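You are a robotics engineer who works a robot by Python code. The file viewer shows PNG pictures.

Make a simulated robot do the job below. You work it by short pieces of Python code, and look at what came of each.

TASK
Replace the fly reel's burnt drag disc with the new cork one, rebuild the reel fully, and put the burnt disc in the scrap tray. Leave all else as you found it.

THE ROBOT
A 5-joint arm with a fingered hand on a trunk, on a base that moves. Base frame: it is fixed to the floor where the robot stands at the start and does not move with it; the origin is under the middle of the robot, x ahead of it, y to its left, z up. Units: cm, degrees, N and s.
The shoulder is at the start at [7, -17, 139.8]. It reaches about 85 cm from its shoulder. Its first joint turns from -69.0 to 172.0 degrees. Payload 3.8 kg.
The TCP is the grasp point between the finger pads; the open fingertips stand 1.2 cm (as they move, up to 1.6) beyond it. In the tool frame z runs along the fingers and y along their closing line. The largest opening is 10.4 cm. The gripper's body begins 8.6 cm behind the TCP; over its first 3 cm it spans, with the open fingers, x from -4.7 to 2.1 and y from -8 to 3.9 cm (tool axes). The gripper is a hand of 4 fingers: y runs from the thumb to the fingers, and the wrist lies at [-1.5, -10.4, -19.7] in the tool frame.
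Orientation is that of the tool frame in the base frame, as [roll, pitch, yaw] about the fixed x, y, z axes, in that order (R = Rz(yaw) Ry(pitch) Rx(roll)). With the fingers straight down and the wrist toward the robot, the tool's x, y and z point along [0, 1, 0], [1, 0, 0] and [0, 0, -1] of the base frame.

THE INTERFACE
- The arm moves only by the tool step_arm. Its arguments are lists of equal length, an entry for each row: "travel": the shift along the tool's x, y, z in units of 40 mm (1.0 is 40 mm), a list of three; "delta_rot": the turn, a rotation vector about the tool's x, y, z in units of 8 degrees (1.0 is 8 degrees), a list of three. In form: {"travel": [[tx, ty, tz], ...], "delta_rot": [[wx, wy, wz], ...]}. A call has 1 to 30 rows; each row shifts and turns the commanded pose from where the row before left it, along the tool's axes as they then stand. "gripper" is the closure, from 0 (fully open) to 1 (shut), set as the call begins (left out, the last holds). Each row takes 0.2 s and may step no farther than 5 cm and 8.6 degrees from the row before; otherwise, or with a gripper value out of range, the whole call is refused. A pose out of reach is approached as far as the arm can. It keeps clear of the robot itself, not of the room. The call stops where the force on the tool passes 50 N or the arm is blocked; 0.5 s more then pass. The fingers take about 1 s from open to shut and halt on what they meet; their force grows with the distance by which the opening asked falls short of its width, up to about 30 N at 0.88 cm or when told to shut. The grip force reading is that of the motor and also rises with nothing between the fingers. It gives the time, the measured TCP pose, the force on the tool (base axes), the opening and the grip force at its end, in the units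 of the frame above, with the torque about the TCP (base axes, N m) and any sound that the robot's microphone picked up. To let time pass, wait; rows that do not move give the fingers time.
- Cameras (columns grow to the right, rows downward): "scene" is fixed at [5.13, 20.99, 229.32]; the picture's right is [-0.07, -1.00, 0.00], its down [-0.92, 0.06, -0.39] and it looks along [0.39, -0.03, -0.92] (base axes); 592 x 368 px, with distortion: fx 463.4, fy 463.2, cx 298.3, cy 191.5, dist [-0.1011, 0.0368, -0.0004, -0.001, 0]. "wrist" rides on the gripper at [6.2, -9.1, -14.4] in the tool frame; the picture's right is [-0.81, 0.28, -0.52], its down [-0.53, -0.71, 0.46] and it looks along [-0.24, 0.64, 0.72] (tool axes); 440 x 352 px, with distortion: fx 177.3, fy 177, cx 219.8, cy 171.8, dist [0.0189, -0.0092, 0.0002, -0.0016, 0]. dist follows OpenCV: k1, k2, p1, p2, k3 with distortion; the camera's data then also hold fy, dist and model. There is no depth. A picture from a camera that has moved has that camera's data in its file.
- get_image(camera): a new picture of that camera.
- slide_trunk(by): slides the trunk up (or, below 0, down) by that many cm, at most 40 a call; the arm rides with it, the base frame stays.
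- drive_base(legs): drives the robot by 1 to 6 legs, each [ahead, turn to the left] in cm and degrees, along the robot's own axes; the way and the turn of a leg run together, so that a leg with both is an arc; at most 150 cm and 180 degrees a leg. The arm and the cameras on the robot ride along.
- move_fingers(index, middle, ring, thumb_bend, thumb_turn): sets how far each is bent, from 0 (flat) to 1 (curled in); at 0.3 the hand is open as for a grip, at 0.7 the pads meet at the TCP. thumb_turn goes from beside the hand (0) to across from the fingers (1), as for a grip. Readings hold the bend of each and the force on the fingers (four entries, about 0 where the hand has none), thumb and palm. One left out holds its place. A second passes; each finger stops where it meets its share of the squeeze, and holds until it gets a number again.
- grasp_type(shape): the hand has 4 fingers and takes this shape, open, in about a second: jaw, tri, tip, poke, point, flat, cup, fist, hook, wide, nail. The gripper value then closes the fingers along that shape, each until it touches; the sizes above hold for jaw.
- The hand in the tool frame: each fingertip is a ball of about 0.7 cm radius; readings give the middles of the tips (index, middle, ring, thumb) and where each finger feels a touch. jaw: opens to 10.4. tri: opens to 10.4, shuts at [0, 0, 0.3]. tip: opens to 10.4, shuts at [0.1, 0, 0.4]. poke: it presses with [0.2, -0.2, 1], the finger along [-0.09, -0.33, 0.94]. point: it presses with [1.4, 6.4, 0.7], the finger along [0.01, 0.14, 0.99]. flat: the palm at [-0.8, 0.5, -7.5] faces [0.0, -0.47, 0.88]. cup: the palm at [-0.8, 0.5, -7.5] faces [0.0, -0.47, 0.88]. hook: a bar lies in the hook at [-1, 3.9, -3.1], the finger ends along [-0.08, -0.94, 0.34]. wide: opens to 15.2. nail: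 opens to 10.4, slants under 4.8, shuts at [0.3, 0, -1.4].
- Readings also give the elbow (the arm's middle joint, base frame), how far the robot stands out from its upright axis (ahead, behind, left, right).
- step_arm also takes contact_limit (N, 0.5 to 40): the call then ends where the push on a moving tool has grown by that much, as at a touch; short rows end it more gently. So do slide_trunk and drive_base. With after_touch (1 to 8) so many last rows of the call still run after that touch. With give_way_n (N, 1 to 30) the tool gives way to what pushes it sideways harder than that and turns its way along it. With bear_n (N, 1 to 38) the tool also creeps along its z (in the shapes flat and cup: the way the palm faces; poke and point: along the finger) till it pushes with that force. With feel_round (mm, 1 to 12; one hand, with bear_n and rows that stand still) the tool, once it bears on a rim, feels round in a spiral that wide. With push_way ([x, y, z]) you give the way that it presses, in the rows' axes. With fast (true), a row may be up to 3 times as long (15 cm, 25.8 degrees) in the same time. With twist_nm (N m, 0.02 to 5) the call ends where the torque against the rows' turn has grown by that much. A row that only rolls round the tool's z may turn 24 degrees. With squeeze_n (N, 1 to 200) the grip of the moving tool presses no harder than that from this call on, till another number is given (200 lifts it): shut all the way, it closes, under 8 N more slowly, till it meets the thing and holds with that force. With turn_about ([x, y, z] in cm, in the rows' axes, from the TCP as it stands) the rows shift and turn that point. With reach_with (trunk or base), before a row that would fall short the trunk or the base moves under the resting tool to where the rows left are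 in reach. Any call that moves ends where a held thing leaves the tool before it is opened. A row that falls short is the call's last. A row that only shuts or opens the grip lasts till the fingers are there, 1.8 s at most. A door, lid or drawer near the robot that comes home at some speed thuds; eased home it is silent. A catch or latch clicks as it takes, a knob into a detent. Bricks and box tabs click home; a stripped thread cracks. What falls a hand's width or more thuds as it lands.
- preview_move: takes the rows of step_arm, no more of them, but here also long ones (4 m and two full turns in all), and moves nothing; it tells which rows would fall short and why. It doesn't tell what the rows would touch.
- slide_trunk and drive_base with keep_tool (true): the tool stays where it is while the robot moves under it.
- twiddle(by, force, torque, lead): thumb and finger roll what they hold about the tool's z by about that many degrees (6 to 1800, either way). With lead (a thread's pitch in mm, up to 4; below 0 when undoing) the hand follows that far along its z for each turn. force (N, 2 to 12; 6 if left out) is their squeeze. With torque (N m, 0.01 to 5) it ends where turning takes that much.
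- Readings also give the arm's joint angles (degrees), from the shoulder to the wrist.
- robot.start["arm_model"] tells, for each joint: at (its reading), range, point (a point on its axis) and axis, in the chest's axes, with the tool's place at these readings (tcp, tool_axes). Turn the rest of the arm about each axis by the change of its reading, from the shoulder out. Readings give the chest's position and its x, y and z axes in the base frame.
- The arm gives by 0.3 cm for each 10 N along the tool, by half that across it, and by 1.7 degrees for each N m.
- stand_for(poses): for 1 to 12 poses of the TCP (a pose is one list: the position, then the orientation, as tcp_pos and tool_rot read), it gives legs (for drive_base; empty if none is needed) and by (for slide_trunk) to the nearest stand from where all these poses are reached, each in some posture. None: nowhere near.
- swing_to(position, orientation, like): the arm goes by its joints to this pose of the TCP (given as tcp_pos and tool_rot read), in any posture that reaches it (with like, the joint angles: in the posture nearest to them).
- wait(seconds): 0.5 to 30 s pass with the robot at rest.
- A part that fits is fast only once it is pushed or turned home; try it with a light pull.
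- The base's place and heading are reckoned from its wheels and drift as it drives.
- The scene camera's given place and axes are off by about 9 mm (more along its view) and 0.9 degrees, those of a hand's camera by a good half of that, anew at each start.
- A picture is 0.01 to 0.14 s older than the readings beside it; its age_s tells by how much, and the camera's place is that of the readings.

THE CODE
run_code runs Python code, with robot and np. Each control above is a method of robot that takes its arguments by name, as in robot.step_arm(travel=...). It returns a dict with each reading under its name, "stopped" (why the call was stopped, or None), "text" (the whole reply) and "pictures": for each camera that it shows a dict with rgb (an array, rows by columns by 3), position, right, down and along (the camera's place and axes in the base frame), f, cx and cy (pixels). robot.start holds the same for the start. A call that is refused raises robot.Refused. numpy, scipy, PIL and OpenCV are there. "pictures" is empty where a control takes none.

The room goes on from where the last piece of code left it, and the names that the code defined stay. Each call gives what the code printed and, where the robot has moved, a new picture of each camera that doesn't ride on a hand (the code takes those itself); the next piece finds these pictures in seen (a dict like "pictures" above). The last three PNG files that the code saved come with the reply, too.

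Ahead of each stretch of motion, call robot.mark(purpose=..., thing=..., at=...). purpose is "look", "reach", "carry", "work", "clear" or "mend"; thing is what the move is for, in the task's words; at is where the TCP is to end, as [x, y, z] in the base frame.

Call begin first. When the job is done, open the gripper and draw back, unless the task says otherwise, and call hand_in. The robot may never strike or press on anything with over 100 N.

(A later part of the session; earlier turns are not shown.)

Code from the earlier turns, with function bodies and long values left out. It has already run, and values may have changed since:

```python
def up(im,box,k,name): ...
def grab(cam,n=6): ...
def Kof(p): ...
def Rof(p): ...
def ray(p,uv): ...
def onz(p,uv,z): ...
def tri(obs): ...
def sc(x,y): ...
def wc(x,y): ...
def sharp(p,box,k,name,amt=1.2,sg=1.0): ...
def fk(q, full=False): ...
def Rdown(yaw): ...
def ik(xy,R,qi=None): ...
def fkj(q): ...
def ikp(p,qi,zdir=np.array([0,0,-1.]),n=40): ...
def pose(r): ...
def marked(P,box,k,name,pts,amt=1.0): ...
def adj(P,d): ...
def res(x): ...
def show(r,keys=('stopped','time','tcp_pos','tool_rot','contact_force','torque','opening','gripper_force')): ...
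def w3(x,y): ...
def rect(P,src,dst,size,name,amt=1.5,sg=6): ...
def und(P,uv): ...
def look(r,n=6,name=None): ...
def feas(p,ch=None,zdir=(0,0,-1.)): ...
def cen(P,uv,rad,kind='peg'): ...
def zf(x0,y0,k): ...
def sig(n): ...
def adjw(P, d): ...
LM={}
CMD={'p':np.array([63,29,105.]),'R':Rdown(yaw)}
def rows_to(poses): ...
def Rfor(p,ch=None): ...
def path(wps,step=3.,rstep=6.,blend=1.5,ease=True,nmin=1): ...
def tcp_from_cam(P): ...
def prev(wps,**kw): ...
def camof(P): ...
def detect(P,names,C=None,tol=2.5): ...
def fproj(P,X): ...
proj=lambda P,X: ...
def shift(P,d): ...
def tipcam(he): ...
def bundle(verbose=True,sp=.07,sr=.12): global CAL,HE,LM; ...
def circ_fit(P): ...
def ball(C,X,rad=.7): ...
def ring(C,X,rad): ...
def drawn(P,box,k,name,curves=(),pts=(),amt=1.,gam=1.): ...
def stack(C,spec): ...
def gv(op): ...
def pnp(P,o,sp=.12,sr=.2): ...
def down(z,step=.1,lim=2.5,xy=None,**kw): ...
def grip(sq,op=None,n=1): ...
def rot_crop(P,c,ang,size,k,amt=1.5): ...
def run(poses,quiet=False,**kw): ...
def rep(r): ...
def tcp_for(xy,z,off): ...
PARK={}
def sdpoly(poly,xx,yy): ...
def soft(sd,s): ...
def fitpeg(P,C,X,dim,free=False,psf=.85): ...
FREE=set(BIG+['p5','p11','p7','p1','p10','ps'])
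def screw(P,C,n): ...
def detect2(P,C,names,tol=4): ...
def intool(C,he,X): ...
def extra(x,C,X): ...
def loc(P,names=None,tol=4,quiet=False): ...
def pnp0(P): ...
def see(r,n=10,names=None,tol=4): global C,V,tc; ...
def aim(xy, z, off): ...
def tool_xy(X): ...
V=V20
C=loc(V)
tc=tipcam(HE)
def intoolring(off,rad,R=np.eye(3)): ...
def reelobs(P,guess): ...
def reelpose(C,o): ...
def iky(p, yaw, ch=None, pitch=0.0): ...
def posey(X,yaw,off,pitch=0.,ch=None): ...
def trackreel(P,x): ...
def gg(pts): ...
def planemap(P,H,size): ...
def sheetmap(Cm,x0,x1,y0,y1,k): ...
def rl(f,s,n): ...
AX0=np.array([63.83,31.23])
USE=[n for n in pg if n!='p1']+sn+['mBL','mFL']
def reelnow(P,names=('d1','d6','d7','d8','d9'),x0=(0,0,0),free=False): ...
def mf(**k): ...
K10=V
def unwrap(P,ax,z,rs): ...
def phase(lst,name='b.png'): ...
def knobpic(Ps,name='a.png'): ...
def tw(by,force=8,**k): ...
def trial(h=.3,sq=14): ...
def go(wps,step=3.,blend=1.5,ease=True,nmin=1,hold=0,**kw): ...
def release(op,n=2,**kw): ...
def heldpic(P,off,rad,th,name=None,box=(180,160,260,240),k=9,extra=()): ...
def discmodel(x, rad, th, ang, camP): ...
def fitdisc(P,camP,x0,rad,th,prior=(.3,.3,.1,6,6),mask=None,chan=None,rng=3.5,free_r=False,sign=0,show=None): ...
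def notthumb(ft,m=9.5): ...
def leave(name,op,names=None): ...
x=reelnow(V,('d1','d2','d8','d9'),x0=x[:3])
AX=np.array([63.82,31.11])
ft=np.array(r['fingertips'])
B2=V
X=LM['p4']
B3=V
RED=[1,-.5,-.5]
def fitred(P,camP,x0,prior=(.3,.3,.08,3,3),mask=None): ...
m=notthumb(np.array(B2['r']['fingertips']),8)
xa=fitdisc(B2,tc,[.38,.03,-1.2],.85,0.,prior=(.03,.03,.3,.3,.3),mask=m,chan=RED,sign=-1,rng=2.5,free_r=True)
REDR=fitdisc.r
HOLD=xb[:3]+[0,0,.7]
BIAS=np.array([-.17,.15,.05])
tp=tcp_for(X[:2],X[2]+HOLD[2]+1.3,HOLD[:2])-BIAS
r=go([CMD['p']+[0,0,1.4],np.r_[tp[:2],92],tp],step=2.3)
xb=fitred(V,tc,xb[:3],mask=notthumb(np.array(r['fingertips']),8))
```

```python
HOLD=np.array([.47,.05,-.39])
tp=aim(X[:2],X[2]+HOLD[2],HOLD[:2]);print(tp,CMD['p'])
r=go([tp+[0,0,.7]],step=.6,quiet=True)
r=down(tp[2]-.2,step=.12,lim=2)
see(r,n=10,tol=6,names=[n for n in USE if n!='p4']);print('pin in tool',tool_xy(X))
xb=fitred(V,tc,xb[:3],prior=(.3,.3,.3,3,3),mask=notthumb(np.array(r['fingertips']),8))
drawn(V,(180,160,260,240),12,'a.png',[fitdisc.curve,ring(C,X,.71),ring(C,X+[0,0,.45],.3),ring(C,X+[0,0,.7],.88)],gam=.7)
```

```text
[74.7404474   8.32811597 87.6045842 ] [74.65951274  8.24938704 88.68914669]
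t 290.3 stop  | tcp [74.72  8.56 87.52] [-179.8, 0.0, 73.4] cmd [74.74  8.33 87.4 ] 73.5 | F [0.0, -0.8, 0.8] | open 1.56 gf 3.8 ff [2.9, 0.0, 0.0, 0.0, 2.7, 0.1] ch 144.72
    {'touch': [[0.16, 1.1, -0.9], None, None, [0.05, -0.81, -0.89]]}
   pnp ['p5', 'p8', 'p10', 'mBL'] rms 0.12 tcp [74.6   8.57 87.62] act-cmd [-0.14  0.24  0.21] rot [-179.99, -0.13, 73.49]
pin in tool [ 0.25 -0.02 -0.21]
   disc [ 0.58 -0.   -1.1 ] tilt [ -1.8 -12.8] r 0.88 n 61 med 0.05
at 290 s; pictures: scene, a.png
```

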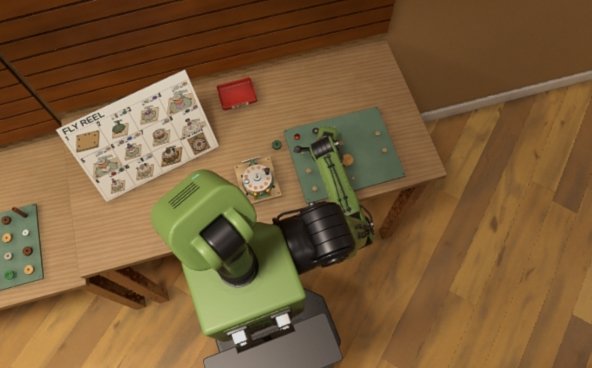

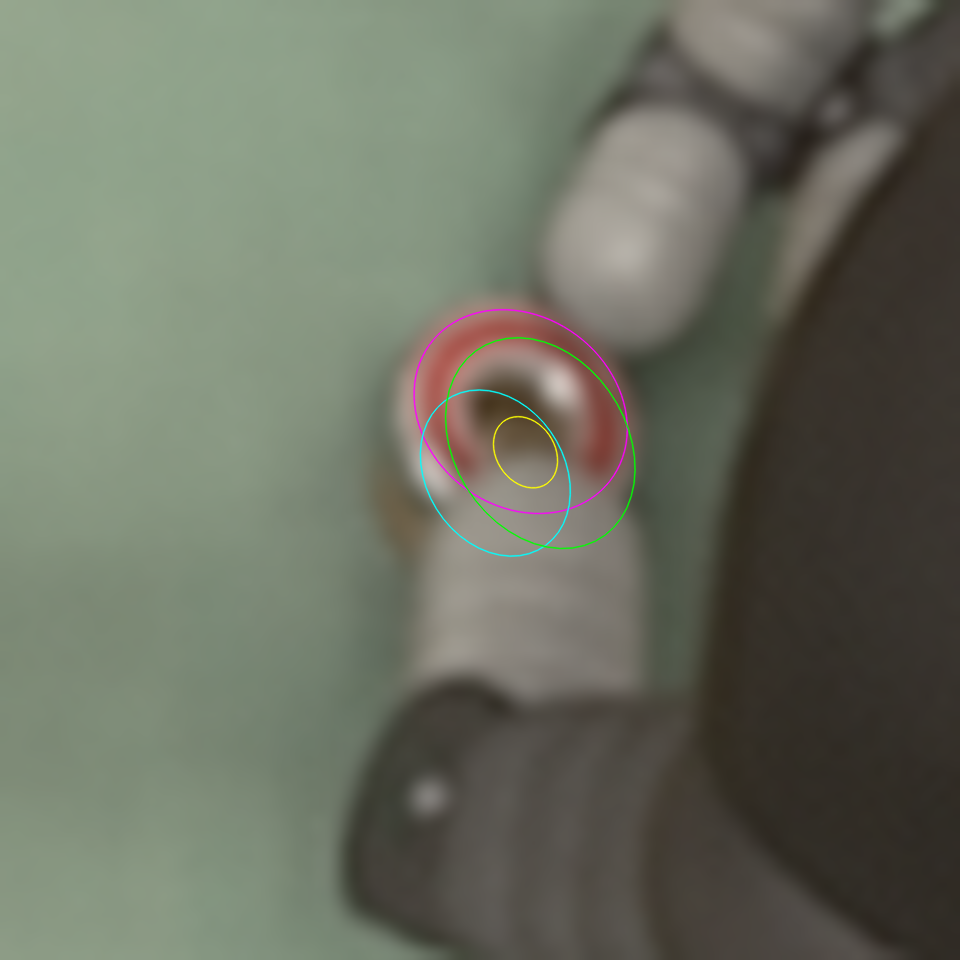

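```python
p=CMD['p'].copy();d=CMD['R']@np.array([-.28,-.04,0])
r=run([(q,Rfor(q)) for q in(p+d*.5,p+d,p+d-[0,0,.12],p+d-[0,0,.24])],contact_limit=2.5)
see(r,n=10,tol=6,names=[n for n in USE if n!='p4']);print('pin in tool',tool_xy(X))
xb=fitred(V,tc,xb[:3],prior=(.3,.3,.3,6,6),mask=notthumb(np.array(r['fingertips']),8))
drawn(V,(180,160,260,240),12,'a.png',[fitdisc.curve,ring(C,X,.71),ring(C,X+[0,0,.45],.3),ring(C,X+[0,0,.7],.88)],gam=.7)
```

```text
t 292.0 stop stopped in row 4: the force on the tool changed by as much as was aske | tcp [74.54  8.27 87.32] [-179.9, 0.1, 73.3] cmd [74.62  8.07 87.32] 73.3 | F [0.4, 0.1, 0.7] | open 1.56 gf 6.6 ff [5.5, 0.0, 0.1, 0.1, 5.5, 0.1] ch 144.72
    {'touch': [[0.35, 0.96, -0.75], None, None, [0.44, -0.86, -0.89]]}
   pnp ['p5', 'p8', 'p10', 'mBL'] rms 0.10 tcp [74.44  8.23 87.35] act-cmd [-0.19  0.16  0.03] rot [-179.99, -0.09, 73.41]
pin in tool [ 0.62  0.04 -0.47]
   disc [ 0.57  0.05 -1.03] tilt [-1.8 -3.3] r 0.88 n 62 med 0.06
at 292 s; pictures: scene, a.png
```

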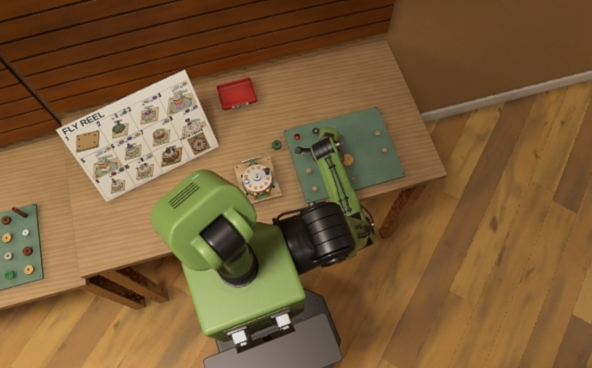

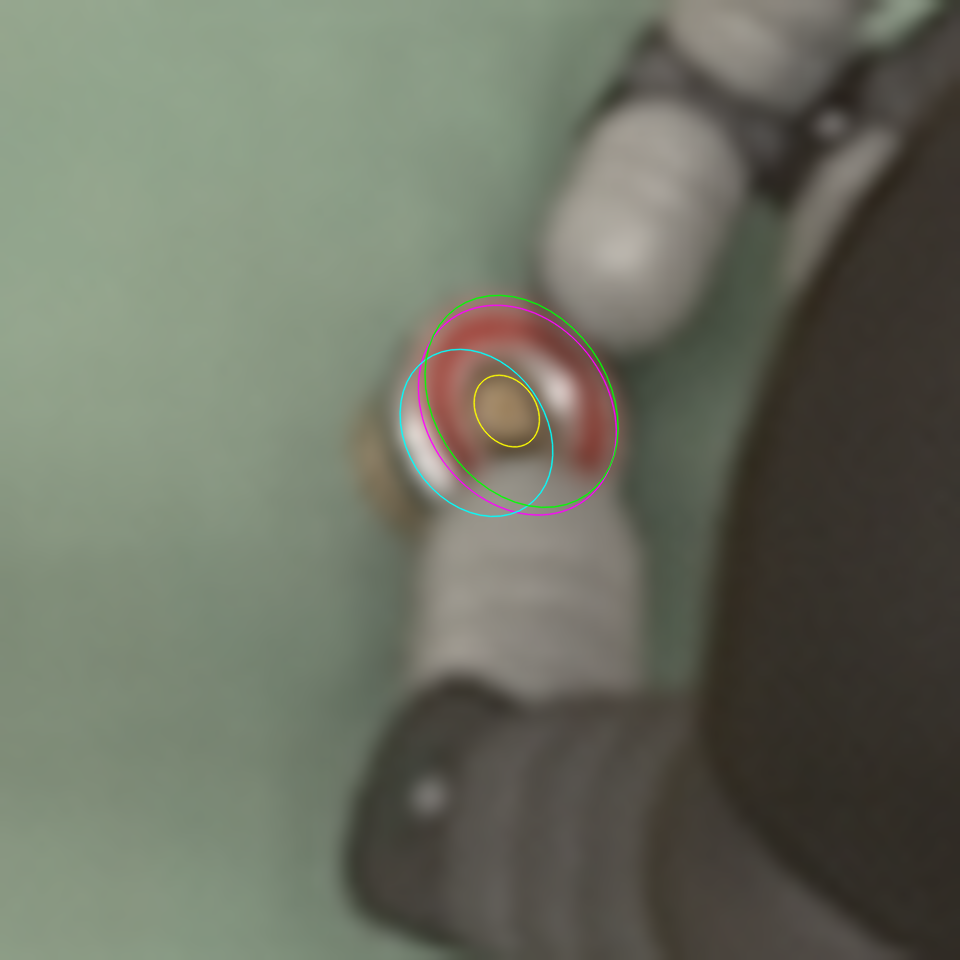

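```python
FREE.discard('p4')
r=leave('bearing',3.3);sharp(V,(180,160,260,240),8,'b.png')
tp=tcp_for(AX,96.3,np.array([-.3,0]))-BIAS
robot.mark(purpose='reach',thing='fly reel spool',at=[tp[0],tp[1],91.15])
r=go([CMD['p']+[0,0,3.5],np.r_[tp[:2]+[3,-4],98],tp],step=3,blend=2.5,gripper=gv(3.3),quiet=True)
r=robot.grasp_type(shape='tri')
r=go([tp-[0,0,2.8]],step=.8);print(r['fingertips'])
see(r,n=16);S1=V;x=reelnow(V,('d1','d2','d3','d8','d9'),x0=x[:3]);AX=AX0+x[:2];print('axis',tool_xy(np.r_[AX,91]));ft=np.array(r['fingertips'])
tw_=[C['tp']+C['tR']@ft[i] for i in(0,1,3)]
drawn(V,(110,120,290,310),6,'a.png',[ring(C,np.r_[t[:2],91],.75) for t in tw_]+[ring(C,np.r_[AX,91.1],4.7)],gam=.8)
```

```text
pnp ['p5', 'p8', 'p10', 'mBL'] rms 0.12 tcp [74.44  8.2  87.33] act-cmd [-0.18  0.13  0.01] rot [-179.99, -0.09, 73.42]
t 299.2 stop  | tcp [63.84 31.31 93.52] [-179.7, 0.0, 112.7] cmd [63.87 31.24 93.45] 112.3 | F [0.1, 0.1, -0.3] | open 10.39 gf 0.0 ff [0.0, 0.0, 0.0, 0.0, 0.1, 0.1] ch 144.72
[[0.89, 5.88, 0.34], [-0.88, 5.91, 0.4], [-2.43, -0.7, -5.42], [0.03, -5.88, 0.2]]
   pnp ['p3', 'p5', 'p8', 'p9', 'ps', 'sBL', 'sFL', 'sFR'] rms 0.08 tcp [63.84 31.34 93.51] act-cmd [-0.03  0.1   0.06] rot [-179.88, -0.09, 112.65]
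   spool axis [63.72 31.16] turn 8.0 dz 0.00 res 0.6
axis [-0.12 -0.17  2.51]
at 299 s; pictures: scene, b.png, a.png
```

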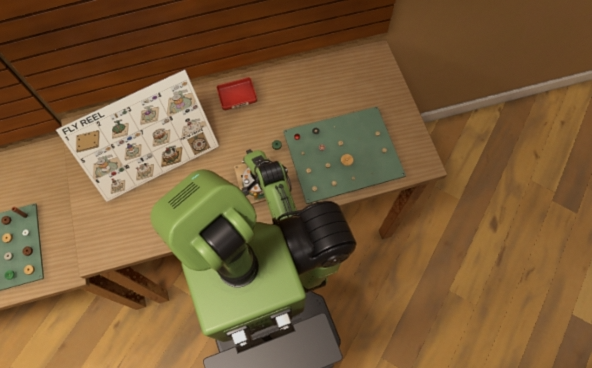

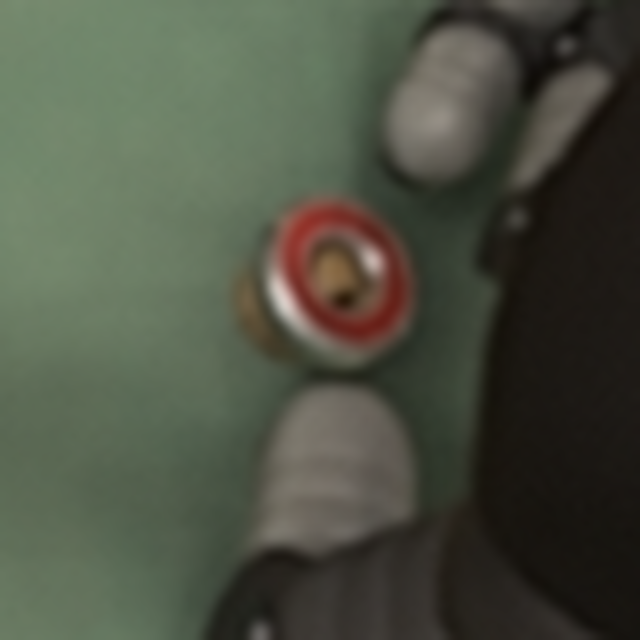

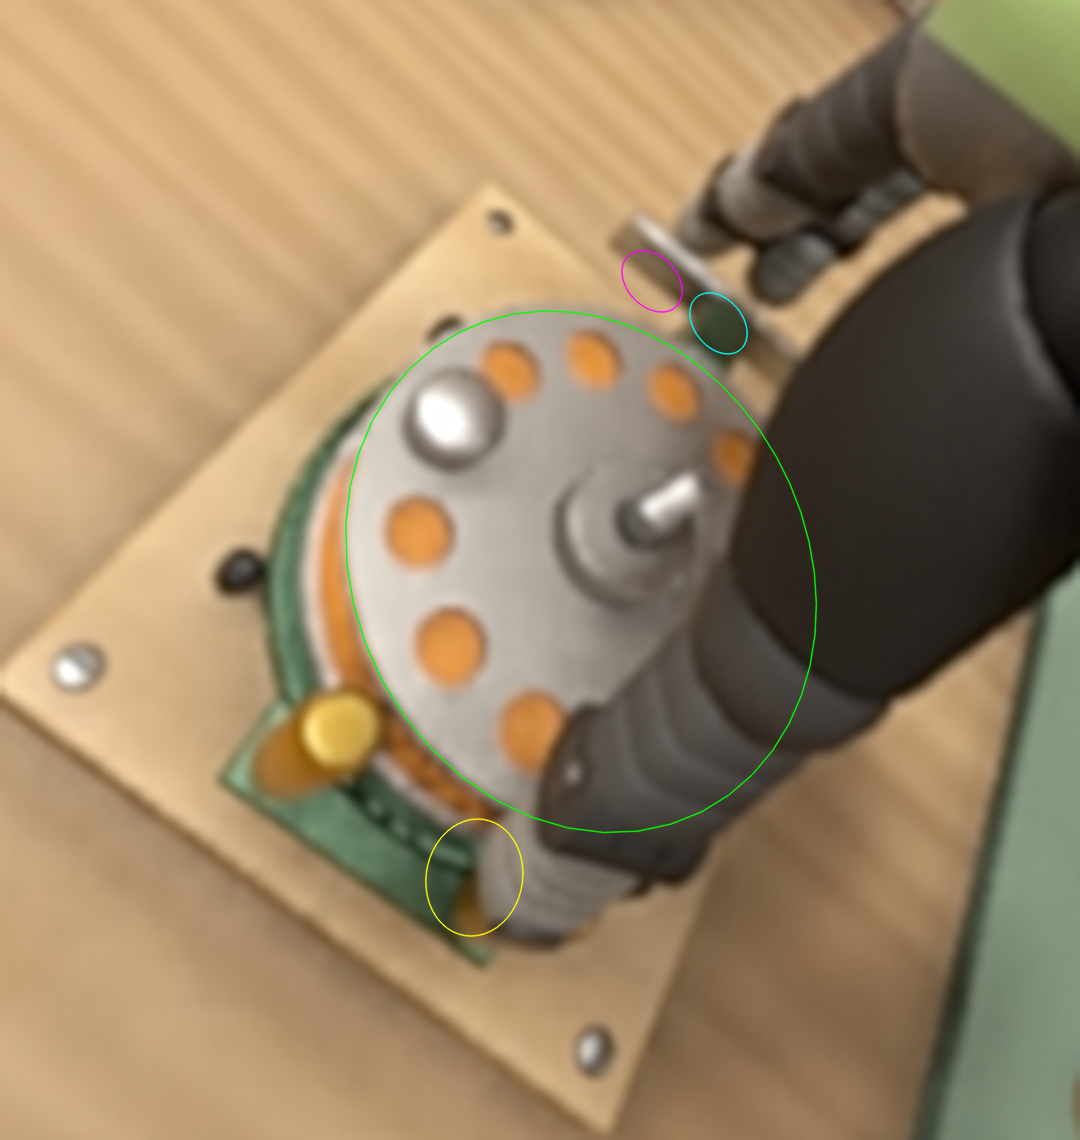

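```python
tp=aim(AX+[.03,-.02],91.15,(-.42,0))
r=go([np.r_[tp[:2],92.7]],step=.8,quiet=True)
r=down(tp[2],step=.3,lim=2.5)
assert r['stopped'] is None
r=grip(14,n=3)
see(r);S2=V;x=reelnow(V,('d1','d8','d9'),x0=x[:3]);print('axis',tool_xy(np.r_[AX0+x[:2],91]))
drawn(V,(110,120,290,310),6,'a.png',[ring(C,np.r_[AX0+x[:2],91.1],4.7)],gam=.8)
```

```text
t 301.4 stop stopped in row 4: the force on the tool changed by as much as was aske | tcp [63.56 31.61 92.  ] [-179.9, -0.1, 112.7] cmd [63.63 31.43 92.  ] 112.5 | F [-0.2, 0.0, 1.1] | open 10.39 gf 0.2 ff [0.1, 0.4, 0.0, 0.0, 0.0, 0.1] ch 144.72
Traceback (most recent call last):
  File "code89", line 4, in <module>
    assert r['stopped'] is None
           ^^^^^^^^^^^^^^^^^^^^
AssertionError
at 301 s; pictures: scene
```

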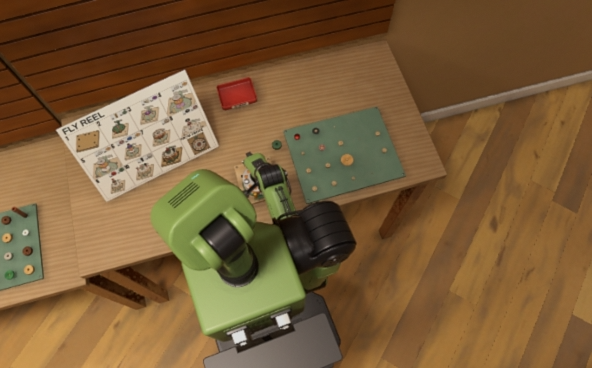

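```python
print(r['text']);see(r,n=16);S2=V;ft=np.array(r['fingertips'])
drawn(V,(170,125,280,215),11,'a.png',[ball(tc,ft[i]) for i in(0,1)]+[ring(C,np.r_[AX,91.1],4.7)],gam=.7)
drawn(K10,(170,135,280,225),11,'b.png',gam=.7)
print(tri([(CAL['V2'],zf(95,165,10)(872,115)),(CAL['V5'],zf(100,130,4)(419,179)),(CAL['V20'],zf(160,130,9)(405,295)),(CAL['V3'],w3(568,531))]))
print(tri([(CAL['V2'],zf(95,165,10)(1112,325)),(CAL['V1'],zf(0,20,8)(188,658)),(CAL['V3'],w3(638,596))]))
```

```text
time: 301.4
tcp_pos: [63.56, 31.61, 92.0]
tool_rot: [-179.9, -0.1, 112.7]
contact_force: [-0.2, 0.0, 1.1]
torque: [0.0, -0.05, -0.01]
opening: 10.39
gripper_force: 0.2
shape: tri
bend: [0.3, 0.3, 0.95, 0.33, 0.97]
finger forces: [0.1, 0.4, 0.0, 0.0, 0.0, 0.1]
fingertips: [[0.89, 5.88, 0.34], [-0.99, 6.01, 0.54], [-2.43, -0.7, -5.42], [0.03, -5.88, 0.2]]
joint angles: [-5.3, -4.8, 0.0, 103.2, 0.0, -61.3, -7.8]
elbow: [27.39, 18.06, 110.71]
joints allow a turn about the tool's z of: [0.0, 0.0]
trunk travel left (down, up): [-90.0, 4.0]
robot x, y, heading: [16.22, 30.02, 17.2]
stands out: [53.3, 27.2, 30.9, 30.9]
chest position: [16.68, 29.63, 144.72]
chest axes: [[0.9566, 0.2914, 0.0], [-0.2914, 0.9566, 0.0001], [0.0, -0.0001, 1.0]]
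stopped in row 4: the force on the tool changed by as much as was asked; the commanded pose now lies on the row's line, as far along as the tool got
   pnp ['p3', 'p5', 'p8', 'p9', 'ps', 'sBL', 'sFL', 'sFR'] rms 0.04 tcp [63.63 31.56 91.98] act-cmd [ 0.    0.13 -0.02] rot [179.97, -0.16, 112.74]
(array([70.59423734, 35.75499288, 90.32301765]), [0.04, 0.02, 0.03, 0.04])
(array([71.81191626, 29.90036623, 90.26170345]), [0.09, 0.02, 0.09])
at 301 s; pictures: a.png, b.png
```

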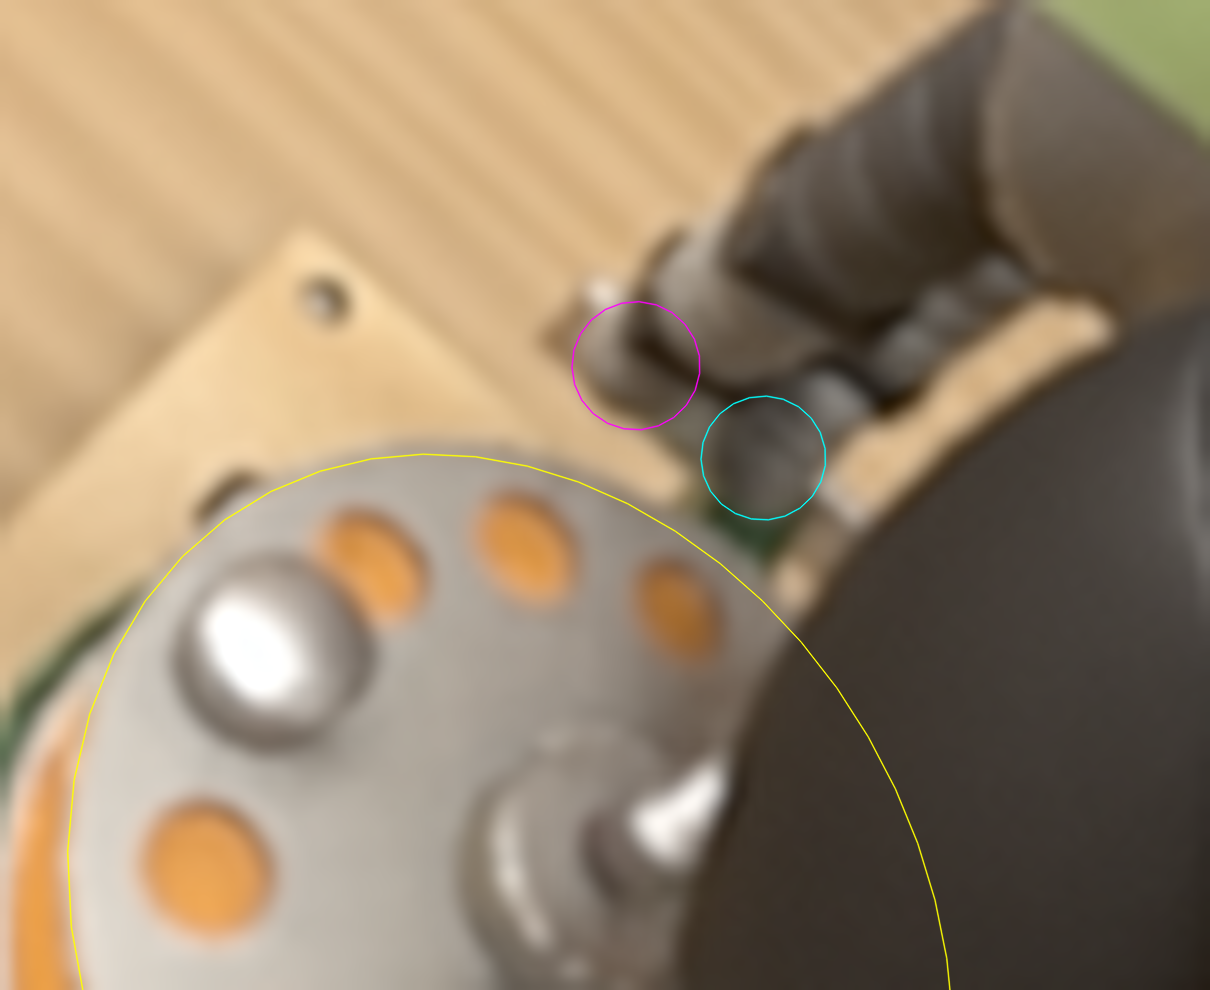

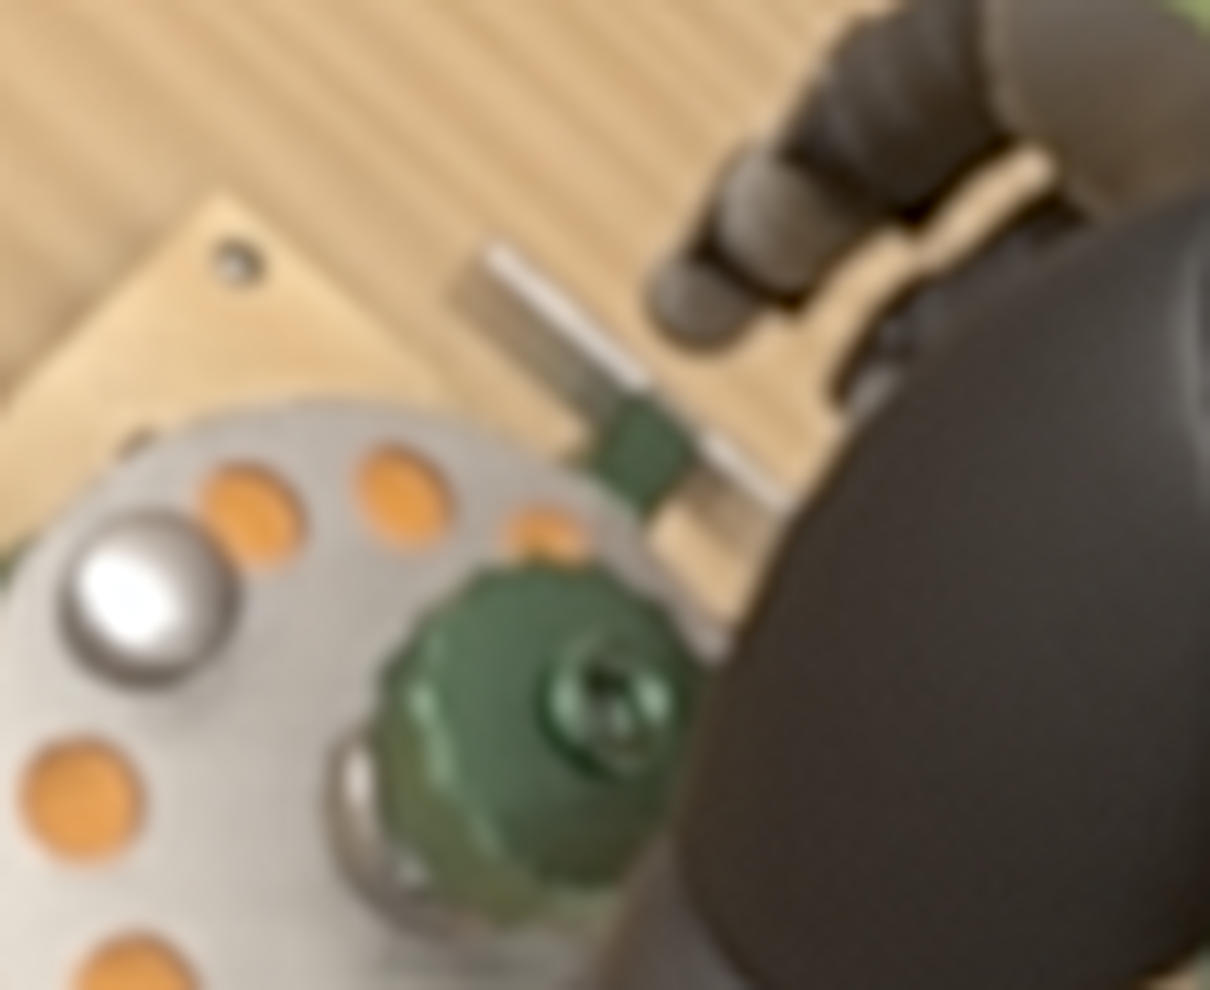

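```python
r=mf(middle=.14)
AXS=np.array([63.78,31.13])
tp=aim(AXS,91.2,(-.35,0))
r=down(tp[2],xy=tp[:2],step=.2,lim=2.5,squeeze_n=20);print(r['fingertips'])
see(r,n=12);ft=np.array(r['fingertips'])
drawn(V,(110,120,290,310),6,'a.png',[ball(tc,ft[i]) for i in(0,1,3)]+[ring(C,np.r_[AXS,91.1],4.7)],gam=.8)
```

```text
t 302.2 stop  | tcp [63.53 31.6  91.97] [-179.8, -0.1, 112.7] cmd [63.63 31.43 92.  ] 112.5 | F [0.5, -0.1, -1.0] | open 10.38 gf 0.0 ff [0.0, 0.1, 0.1, 0.0, 0.0, 0.1] ch 144.72
    {'mean force': [0.15, -0.07, -0.06]}
   bend [0.3, 0.14, 0.95, 0.3, 0.97] tips [[0.89, 5.88, 0.34], [-1.17, 8.6, -0.4], [-2.43, -0.7, -5.42], [-0.03, -6.04, 0.15]] T [-0.01, 0.02, -0.03]
t 303.4 stop  | tcp [63.59 31.43 91.26] [-179.8, 0.0, 112.7] cmd [63.64 31.33 91.22] 112.3 | F [0.4, 0.4, 0.6] | open 10.38 gf 0.1 ff [0.0, 0.0, 0.1, 0.0, 0.0, 0.0] ch 144.72
[[0.89, 5.88, 0.34], [-1.17, 8.6, -0.4], [-2.43, -0.7, -5.42], [-0.03, -6.04, 0.15]]
   pnp ['p3', 'p5', 'p8', 'p9', 'ps', 'sBL', 'sFL', 'sFR'] rms 0.08 tcp [63.48 31.42 91.41] act-cmd [-0.16  0.09  0.19] rot [-179.78, -0.12, 112.66]
at 303 s; pictures: scene, a.png
```

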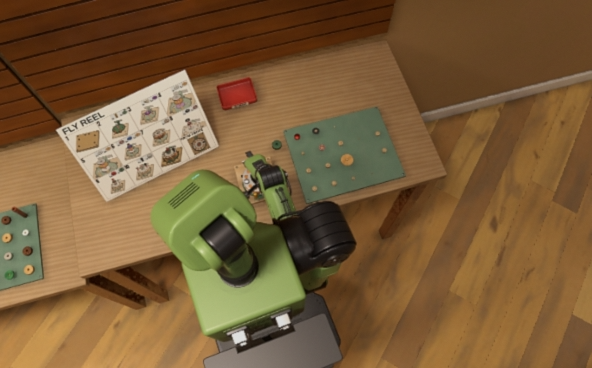

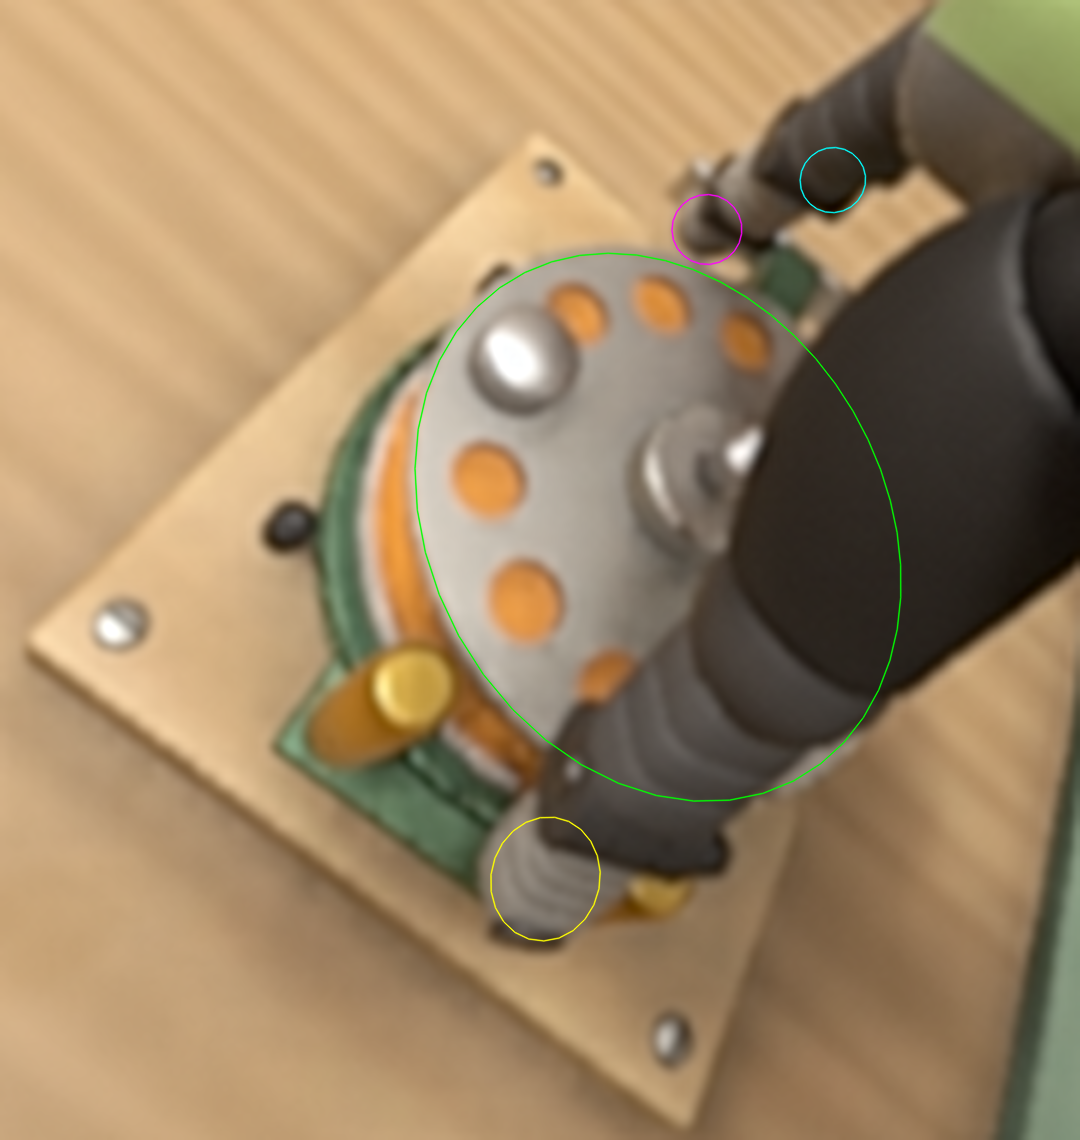

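```python
import inspect
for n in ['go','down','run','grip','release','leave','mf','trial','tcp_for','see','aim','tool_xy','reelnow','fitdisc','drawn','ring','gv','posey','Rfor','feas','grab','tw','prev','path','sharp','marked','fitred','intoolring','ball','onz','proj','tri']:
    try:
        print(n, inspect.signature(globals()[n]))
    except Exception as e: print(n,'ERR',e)
print(CMD)
print(list(PARK.keys()), FREE, USE)
w=robot.get_image(camera='wrist')
print(w['text'])
from PIL import Image
Image.fromarray(w['pictures']['wrist']['rgb']).resize((1320,1056),Image.BICUBIC).save('w.png')
```

```text
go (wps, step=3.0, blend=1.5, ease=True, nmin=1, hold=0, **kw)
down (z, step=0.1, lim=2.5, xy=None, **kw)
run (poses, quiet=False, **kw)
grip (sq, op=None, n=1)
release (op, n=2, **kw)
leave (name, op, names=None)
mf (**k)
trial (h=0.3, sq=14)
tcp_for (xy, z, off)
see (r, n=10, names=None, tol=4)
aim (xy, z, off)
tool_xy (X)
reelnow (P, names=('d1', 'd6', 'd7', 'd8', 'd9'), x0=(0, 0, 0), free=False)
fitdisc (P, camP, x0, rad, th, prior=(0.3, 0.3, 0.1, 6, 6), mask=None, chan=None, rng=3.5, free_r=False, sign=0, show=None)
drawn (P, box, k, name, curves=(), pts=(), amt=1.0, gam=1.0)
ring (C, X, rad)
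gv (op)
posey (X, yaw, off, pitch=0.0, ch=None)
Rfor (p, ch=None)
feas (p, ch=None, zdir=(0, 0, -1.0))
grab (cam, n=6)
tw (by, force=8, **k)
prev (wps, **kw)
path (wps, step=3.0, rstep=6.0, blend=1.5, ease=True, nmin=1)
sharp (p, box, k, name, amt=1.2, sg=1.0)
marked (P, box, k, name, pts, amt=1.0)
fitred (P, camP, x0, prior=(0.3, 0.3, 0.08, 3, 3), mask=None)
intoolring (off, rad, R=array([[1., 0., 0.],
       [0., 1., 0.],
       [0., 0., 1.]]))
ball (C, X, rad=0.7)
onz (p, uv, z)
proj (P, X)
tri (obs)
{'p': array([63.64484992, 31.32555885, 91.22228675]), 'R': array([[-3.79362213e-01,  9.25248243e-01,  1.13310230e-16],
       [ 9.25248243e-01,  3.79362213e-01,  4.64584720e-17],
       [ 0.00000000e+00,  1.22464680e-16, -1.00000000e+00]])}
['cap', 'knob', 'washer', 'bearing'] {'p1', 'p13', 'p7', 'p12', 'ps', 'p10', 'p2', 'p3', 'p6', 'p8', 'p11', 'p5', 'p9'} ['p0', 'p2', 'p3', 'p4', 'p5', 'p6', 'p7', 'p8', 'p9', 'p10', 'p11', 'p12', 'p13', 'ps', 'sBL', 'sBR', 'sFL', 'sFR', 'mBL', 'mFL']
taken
at 303 s; pictures: w.png
```

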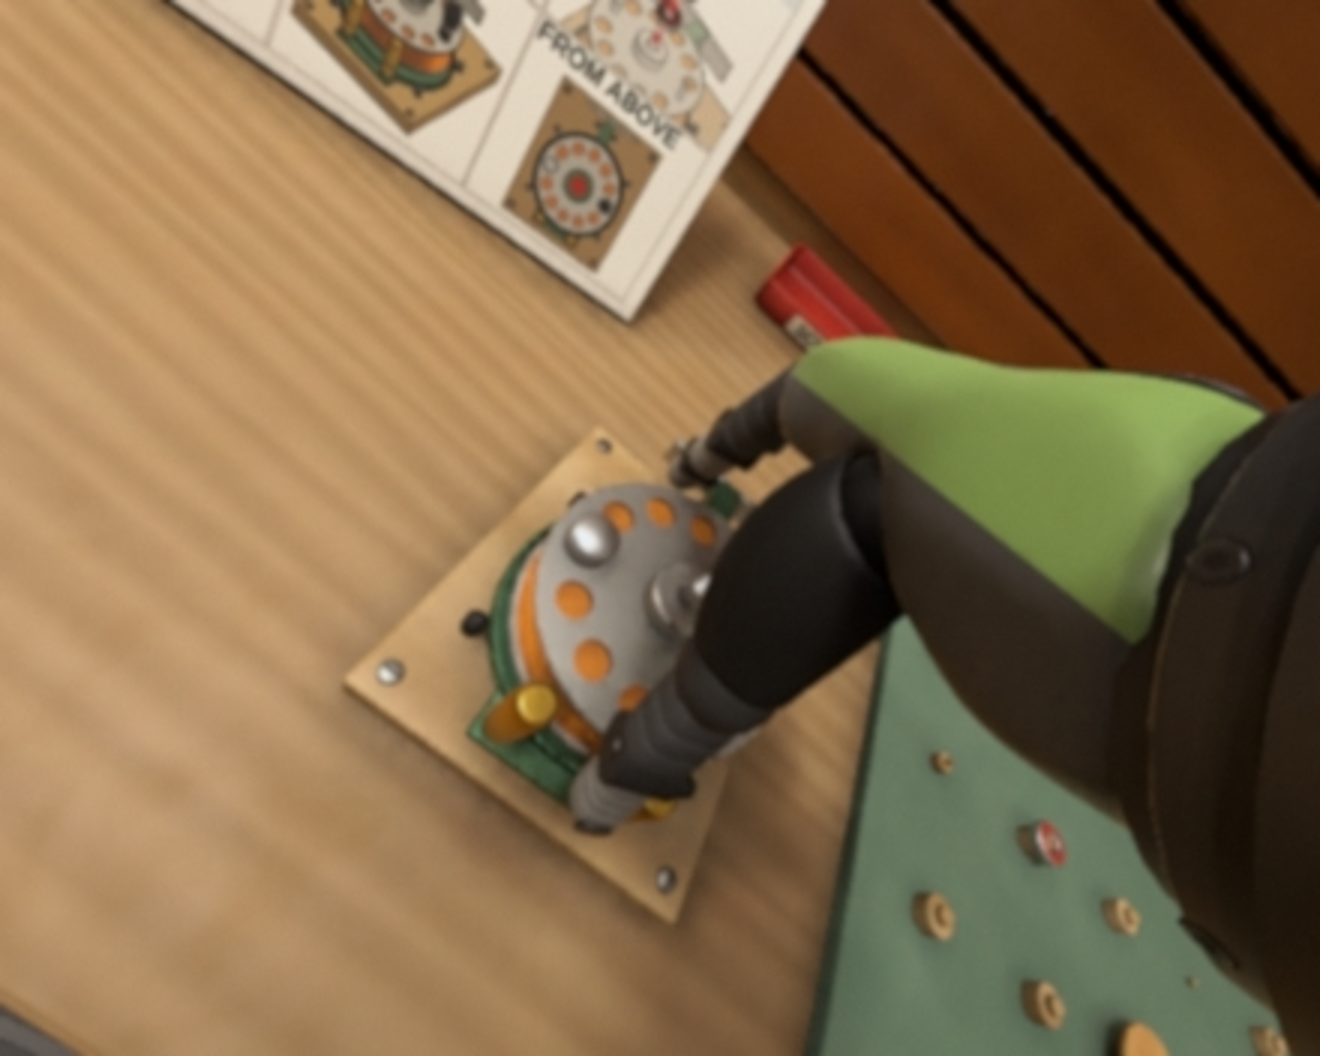

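```python
r=robot.wait(seconds=0.5)
print(r['text'])
print({k:v for k,v in r.items() if k not in('text','pictures')})
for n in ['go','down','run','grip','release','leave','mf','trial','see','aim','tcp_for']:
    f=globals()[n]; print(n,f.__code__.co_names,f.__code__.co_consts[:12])
```

```text
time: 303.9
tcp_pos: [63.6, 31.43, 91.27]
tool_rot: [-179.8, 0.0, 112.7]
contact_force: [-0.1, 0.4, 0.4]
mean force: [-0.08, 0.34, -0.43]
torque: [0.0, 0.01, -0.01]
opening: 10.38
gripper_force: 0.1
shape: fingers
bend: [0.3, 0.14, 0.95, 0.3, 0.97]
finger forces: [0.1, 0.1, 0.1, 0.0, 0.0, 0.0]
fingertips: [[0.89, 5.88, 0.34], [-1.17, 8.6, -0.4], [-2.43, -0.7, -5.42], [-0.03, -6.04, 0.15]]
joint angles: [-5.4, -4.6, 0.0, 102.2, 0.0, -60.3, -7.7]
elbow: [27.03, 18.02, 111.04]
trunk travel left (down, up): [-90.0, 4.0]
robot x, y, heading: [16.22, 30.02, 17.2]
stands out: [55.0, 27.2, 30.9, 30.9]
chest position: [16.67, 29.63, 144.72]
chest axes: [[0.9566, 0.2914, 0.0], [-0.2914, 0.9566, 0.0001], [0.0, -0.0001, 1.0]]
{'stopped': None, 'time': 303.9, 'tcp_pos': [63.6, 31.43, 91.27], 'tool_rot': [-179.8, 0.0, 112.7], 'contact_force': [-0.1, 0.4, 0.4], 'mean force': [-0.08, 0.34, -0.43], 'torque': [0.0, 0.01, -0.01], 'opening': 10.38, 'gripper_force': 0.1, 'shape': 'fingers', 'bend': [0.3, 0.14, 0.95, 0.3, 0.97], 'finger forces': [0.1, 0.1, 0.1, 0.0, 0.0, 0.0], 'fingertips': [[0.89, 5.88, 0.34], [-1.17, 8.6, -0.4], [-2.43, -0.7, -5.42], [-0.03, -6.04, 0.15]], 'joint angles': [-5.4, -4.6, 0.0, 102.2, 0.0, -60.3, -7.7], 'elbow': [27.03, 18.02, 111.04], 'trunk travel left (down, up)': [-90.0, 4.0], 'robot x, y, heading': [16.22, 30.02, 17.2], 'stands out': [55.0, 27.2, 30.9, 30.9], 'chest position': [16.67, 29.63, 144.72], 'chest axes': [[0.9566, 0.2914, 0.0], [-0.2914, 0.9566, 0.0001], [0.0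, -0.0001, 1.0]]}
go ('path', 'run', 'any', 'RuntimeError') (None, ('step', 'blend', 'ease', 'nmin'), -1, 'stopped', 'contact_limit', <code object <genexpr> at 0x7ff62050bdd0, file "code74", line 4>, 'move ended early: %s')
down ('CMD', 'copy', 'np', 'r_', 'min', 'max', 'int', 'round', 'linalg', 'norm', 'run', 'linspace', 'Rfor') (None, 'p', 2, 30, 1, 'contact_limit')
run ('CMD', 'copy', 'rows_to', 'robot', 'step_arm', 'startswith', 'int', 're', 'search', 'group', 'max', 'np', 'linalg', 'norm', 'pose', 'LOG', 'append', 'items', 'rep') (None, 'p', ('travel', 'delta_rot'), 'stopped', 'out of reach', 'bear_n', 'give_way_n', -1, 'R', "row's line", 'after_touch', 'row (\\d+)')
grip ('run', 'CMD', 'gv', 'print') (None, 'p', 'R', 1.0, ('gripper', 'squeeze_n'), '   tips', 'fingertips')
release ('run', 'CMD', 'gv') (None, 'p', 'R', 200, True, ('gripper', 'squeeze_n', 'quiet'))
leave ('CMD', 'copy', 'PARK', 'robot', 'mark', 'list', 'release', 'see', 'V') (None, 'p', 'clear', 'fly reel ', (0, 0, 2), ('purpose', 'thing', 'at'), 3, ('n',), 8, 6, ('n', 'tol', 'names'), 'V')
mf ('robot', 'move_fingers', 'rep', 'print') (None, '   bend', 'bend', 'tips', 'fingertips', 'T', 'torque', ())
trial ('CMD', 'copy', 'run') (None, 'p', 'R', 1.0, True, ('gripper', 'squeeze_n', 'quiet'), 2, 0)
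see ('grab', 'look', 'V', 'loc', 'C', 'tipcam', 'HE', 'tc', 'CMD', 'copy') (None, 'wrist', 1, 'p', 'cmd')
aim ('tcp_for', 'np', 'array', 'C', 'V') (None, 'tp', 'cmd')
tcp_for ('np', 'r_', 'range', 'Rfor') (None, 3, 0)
at 304 s; pictures: scene
```

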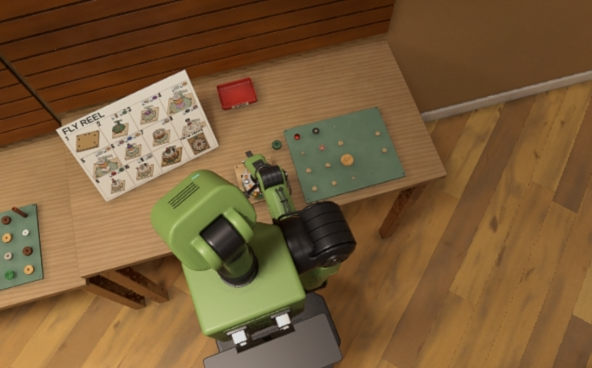

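```python
robot.mark(purpose='reach',thing='fly reel spool',at=[63.64,31.33,91.07])
r=down(91.07,step=0.08,lim=3)
r=mf(index=0.5,thumb_bend=0.5)
print(r['text'])
see(r,8)
sharp(V,(110,110,290,310),6,'w.png')
print(C['tp'])
```

```text
t 304.7 stop  | tcp [63.41 31.46 91.19] [-179.8, 0.0, 112.7] cmd [63.64 31.33 91.07] 112.3 | F [-0.2, 1.6, -0.2] | open 10.38 gf 0.0 ff [0.0, 0.0, 0.0, 0.1, 0.0, 0.1] ch 144.72
t 305.9 stop  | tcp [63.15 31.33 91.04] [-179.6, -0.1, 112.7] cmd [63.64 31.33 91.07] 112.3 | F [-7.1, 0.8, -0.8] | open 8.57 gf 14.8 ff [11.3, 0.0, 1.2, 0.0, 18.2, 0.0] ch 144.77
    {'mean force': [-2.3, 0.23, -0.05], 'touch': [[0.63, 5.41, -0.28], None, [-3.37, 0.91, -3.32], [0.62, -3.86, -0.07]]}
   bend [0.32, 0.14, 0.95, 0.49, 0.95] tips [[0.74, 5.89, 0.26], [-1.17, 8.6, -0.4], [-2.43, -0.7, -5.42], [0.83, -4.24, 0.32]] T [-0.02, -0.01, 0.02]
time: 305.9
tcp_pos: [63.15, 31.33, 91.04]
tool_rot: [-179.6, -0.1, 112.7]
contact_force: [-7.1, 0.8, -0.8]
mean force: [-2.3, 0.23, -0.05]
torque: [-0.02, -0.01, 0.02]
opening: 8.57
gripper_force: 14.8
shape: fingers
bend: [0.32, 0.14, 0.95, 0.49, 0.95]
finger forces: [11.3, 0.0, 1.2, 0.0, 18.2, 0.0]
fingertips: [[0.74, 5.89, 0.26], [-1.17, 8.6, -0.4], [-2.43, -0.7, -5.42], [0.83, -4.24, 0.32]]
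touch: [[0.63, 5.41, -0.28], -, [-3.37, 0.91, -3.32], [0.62, -3.86, -0.07]]
joint angles: [-5.6, -4.6, 0.0, 101.8, 0.0, -59.9, -7.7]
elbow: [27.12, 17.96, 110.75]
trunk travel left (down, up): [-90.0, 4.0]
robot x, y, heading: [16.22, 30.02, 17.2]
stands out: [54.7, 27.2, 30.9, 30.9]
chest position: [16.31, 29.69, 144.77]
chest axes: [[0.9566, 0.2915, 0.0012], [-0.2915, 0.9566, -0.0004], [-0.0012, 0.0, 1.0]]
   pnp ['p3', 'p5', 'p8', 'p9', 'ps', 'sBL', 'sFL', 'sFR'] rms 0.06 tcp [63.26 31.41 91.1 ] act-cmd [-0.39  0.08  0.03] rot [-179.61, -0.12, 112.65]
[63.25721252 31.40835021 91.09714306]
at 306 s; pictures: scene, w.png
```

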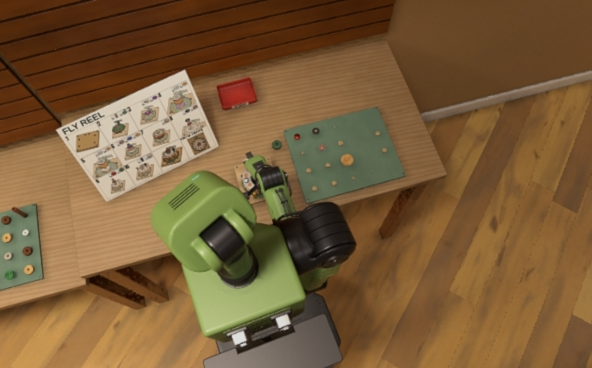

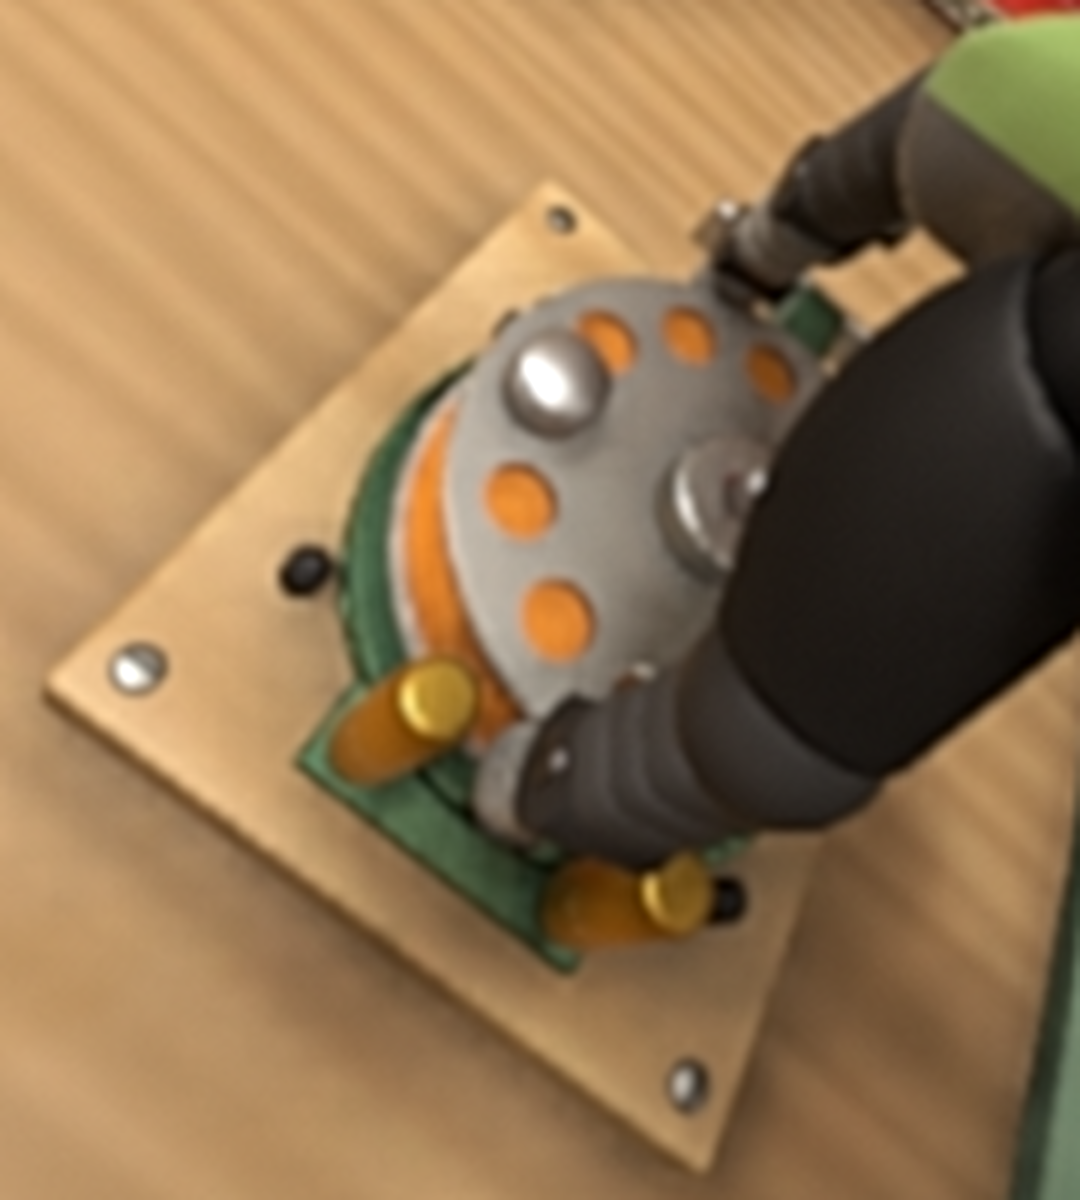

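```python
r=robot.wait(seconds=0.5)
print(r['text'])
see(r,8)
print(reelnow(V,('d1','d7','d8','d9')))
```

```text
time: 306.4
tcp_pos: [63.18, 31.53, 91.11]
tool_rot: [-179.6, -0.1, 112.7]
contact_force: [-8.2, 1.6, 1.0]
mean force: [-8.13, 1.07, -0.07]
torque: [-0.02, -0.09, -0.02]
opening: 8.58
gripper_force: 15.9
shape: fingers
bend: [0.31, 0.14, 0.95, 0.5, 0.95]
finger forces: [11.6, 0.0, 0.9, 0.0, 19.2, 0.1]
fingertips: [[0.74, 5.89, 0.26], [-1.17, 8.6, -0.4], [-2.43, -0.7, -5.42], [0.57, -4.09, 0.33]]
touch: [[0.62, 5.39, -0.3], -, [-3.39, 1.02, -3.25], [0.53, -3.73, -0.1]]
joint angles: [-5.7, -4.6, 0.0, 101.8, 0.0, -59.9, -7.7]
elbow: [26.84, 18.02, 110.78]
trunk travel left (down, up): [-90.0, 4.0]
robot x, y, heading: [16.21, 30.02, 17.2]
stands out: [54.6, 27.2, 30.9, 30.9]
chest position: [16.29, 29.72, 144.77]
chest axes: [[0.9566, 0.2915, 0.0013], [-0.2915, 0.9566, -0.0006], [-0.0014, 0.0002, 1.0]]
   pnp ['p3', 'p5', 'p8', 'p9', 'ps', 'sBL', 'sFL', 'sFR'] rms 0.07 tcp [63.16 31.39 91.08] act-cmd [-0.49  0.06  0.01] rot [-179.63, -0.1, 112.65]
   spool axis [64.24 31.22] turn 7.8 dz -0.00 res 4.81
[ 4.09857548e-01 -8.89134263e-03  7.77944894e+00 -4.11892982e-05]
at 306 s; pictures: scene
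```

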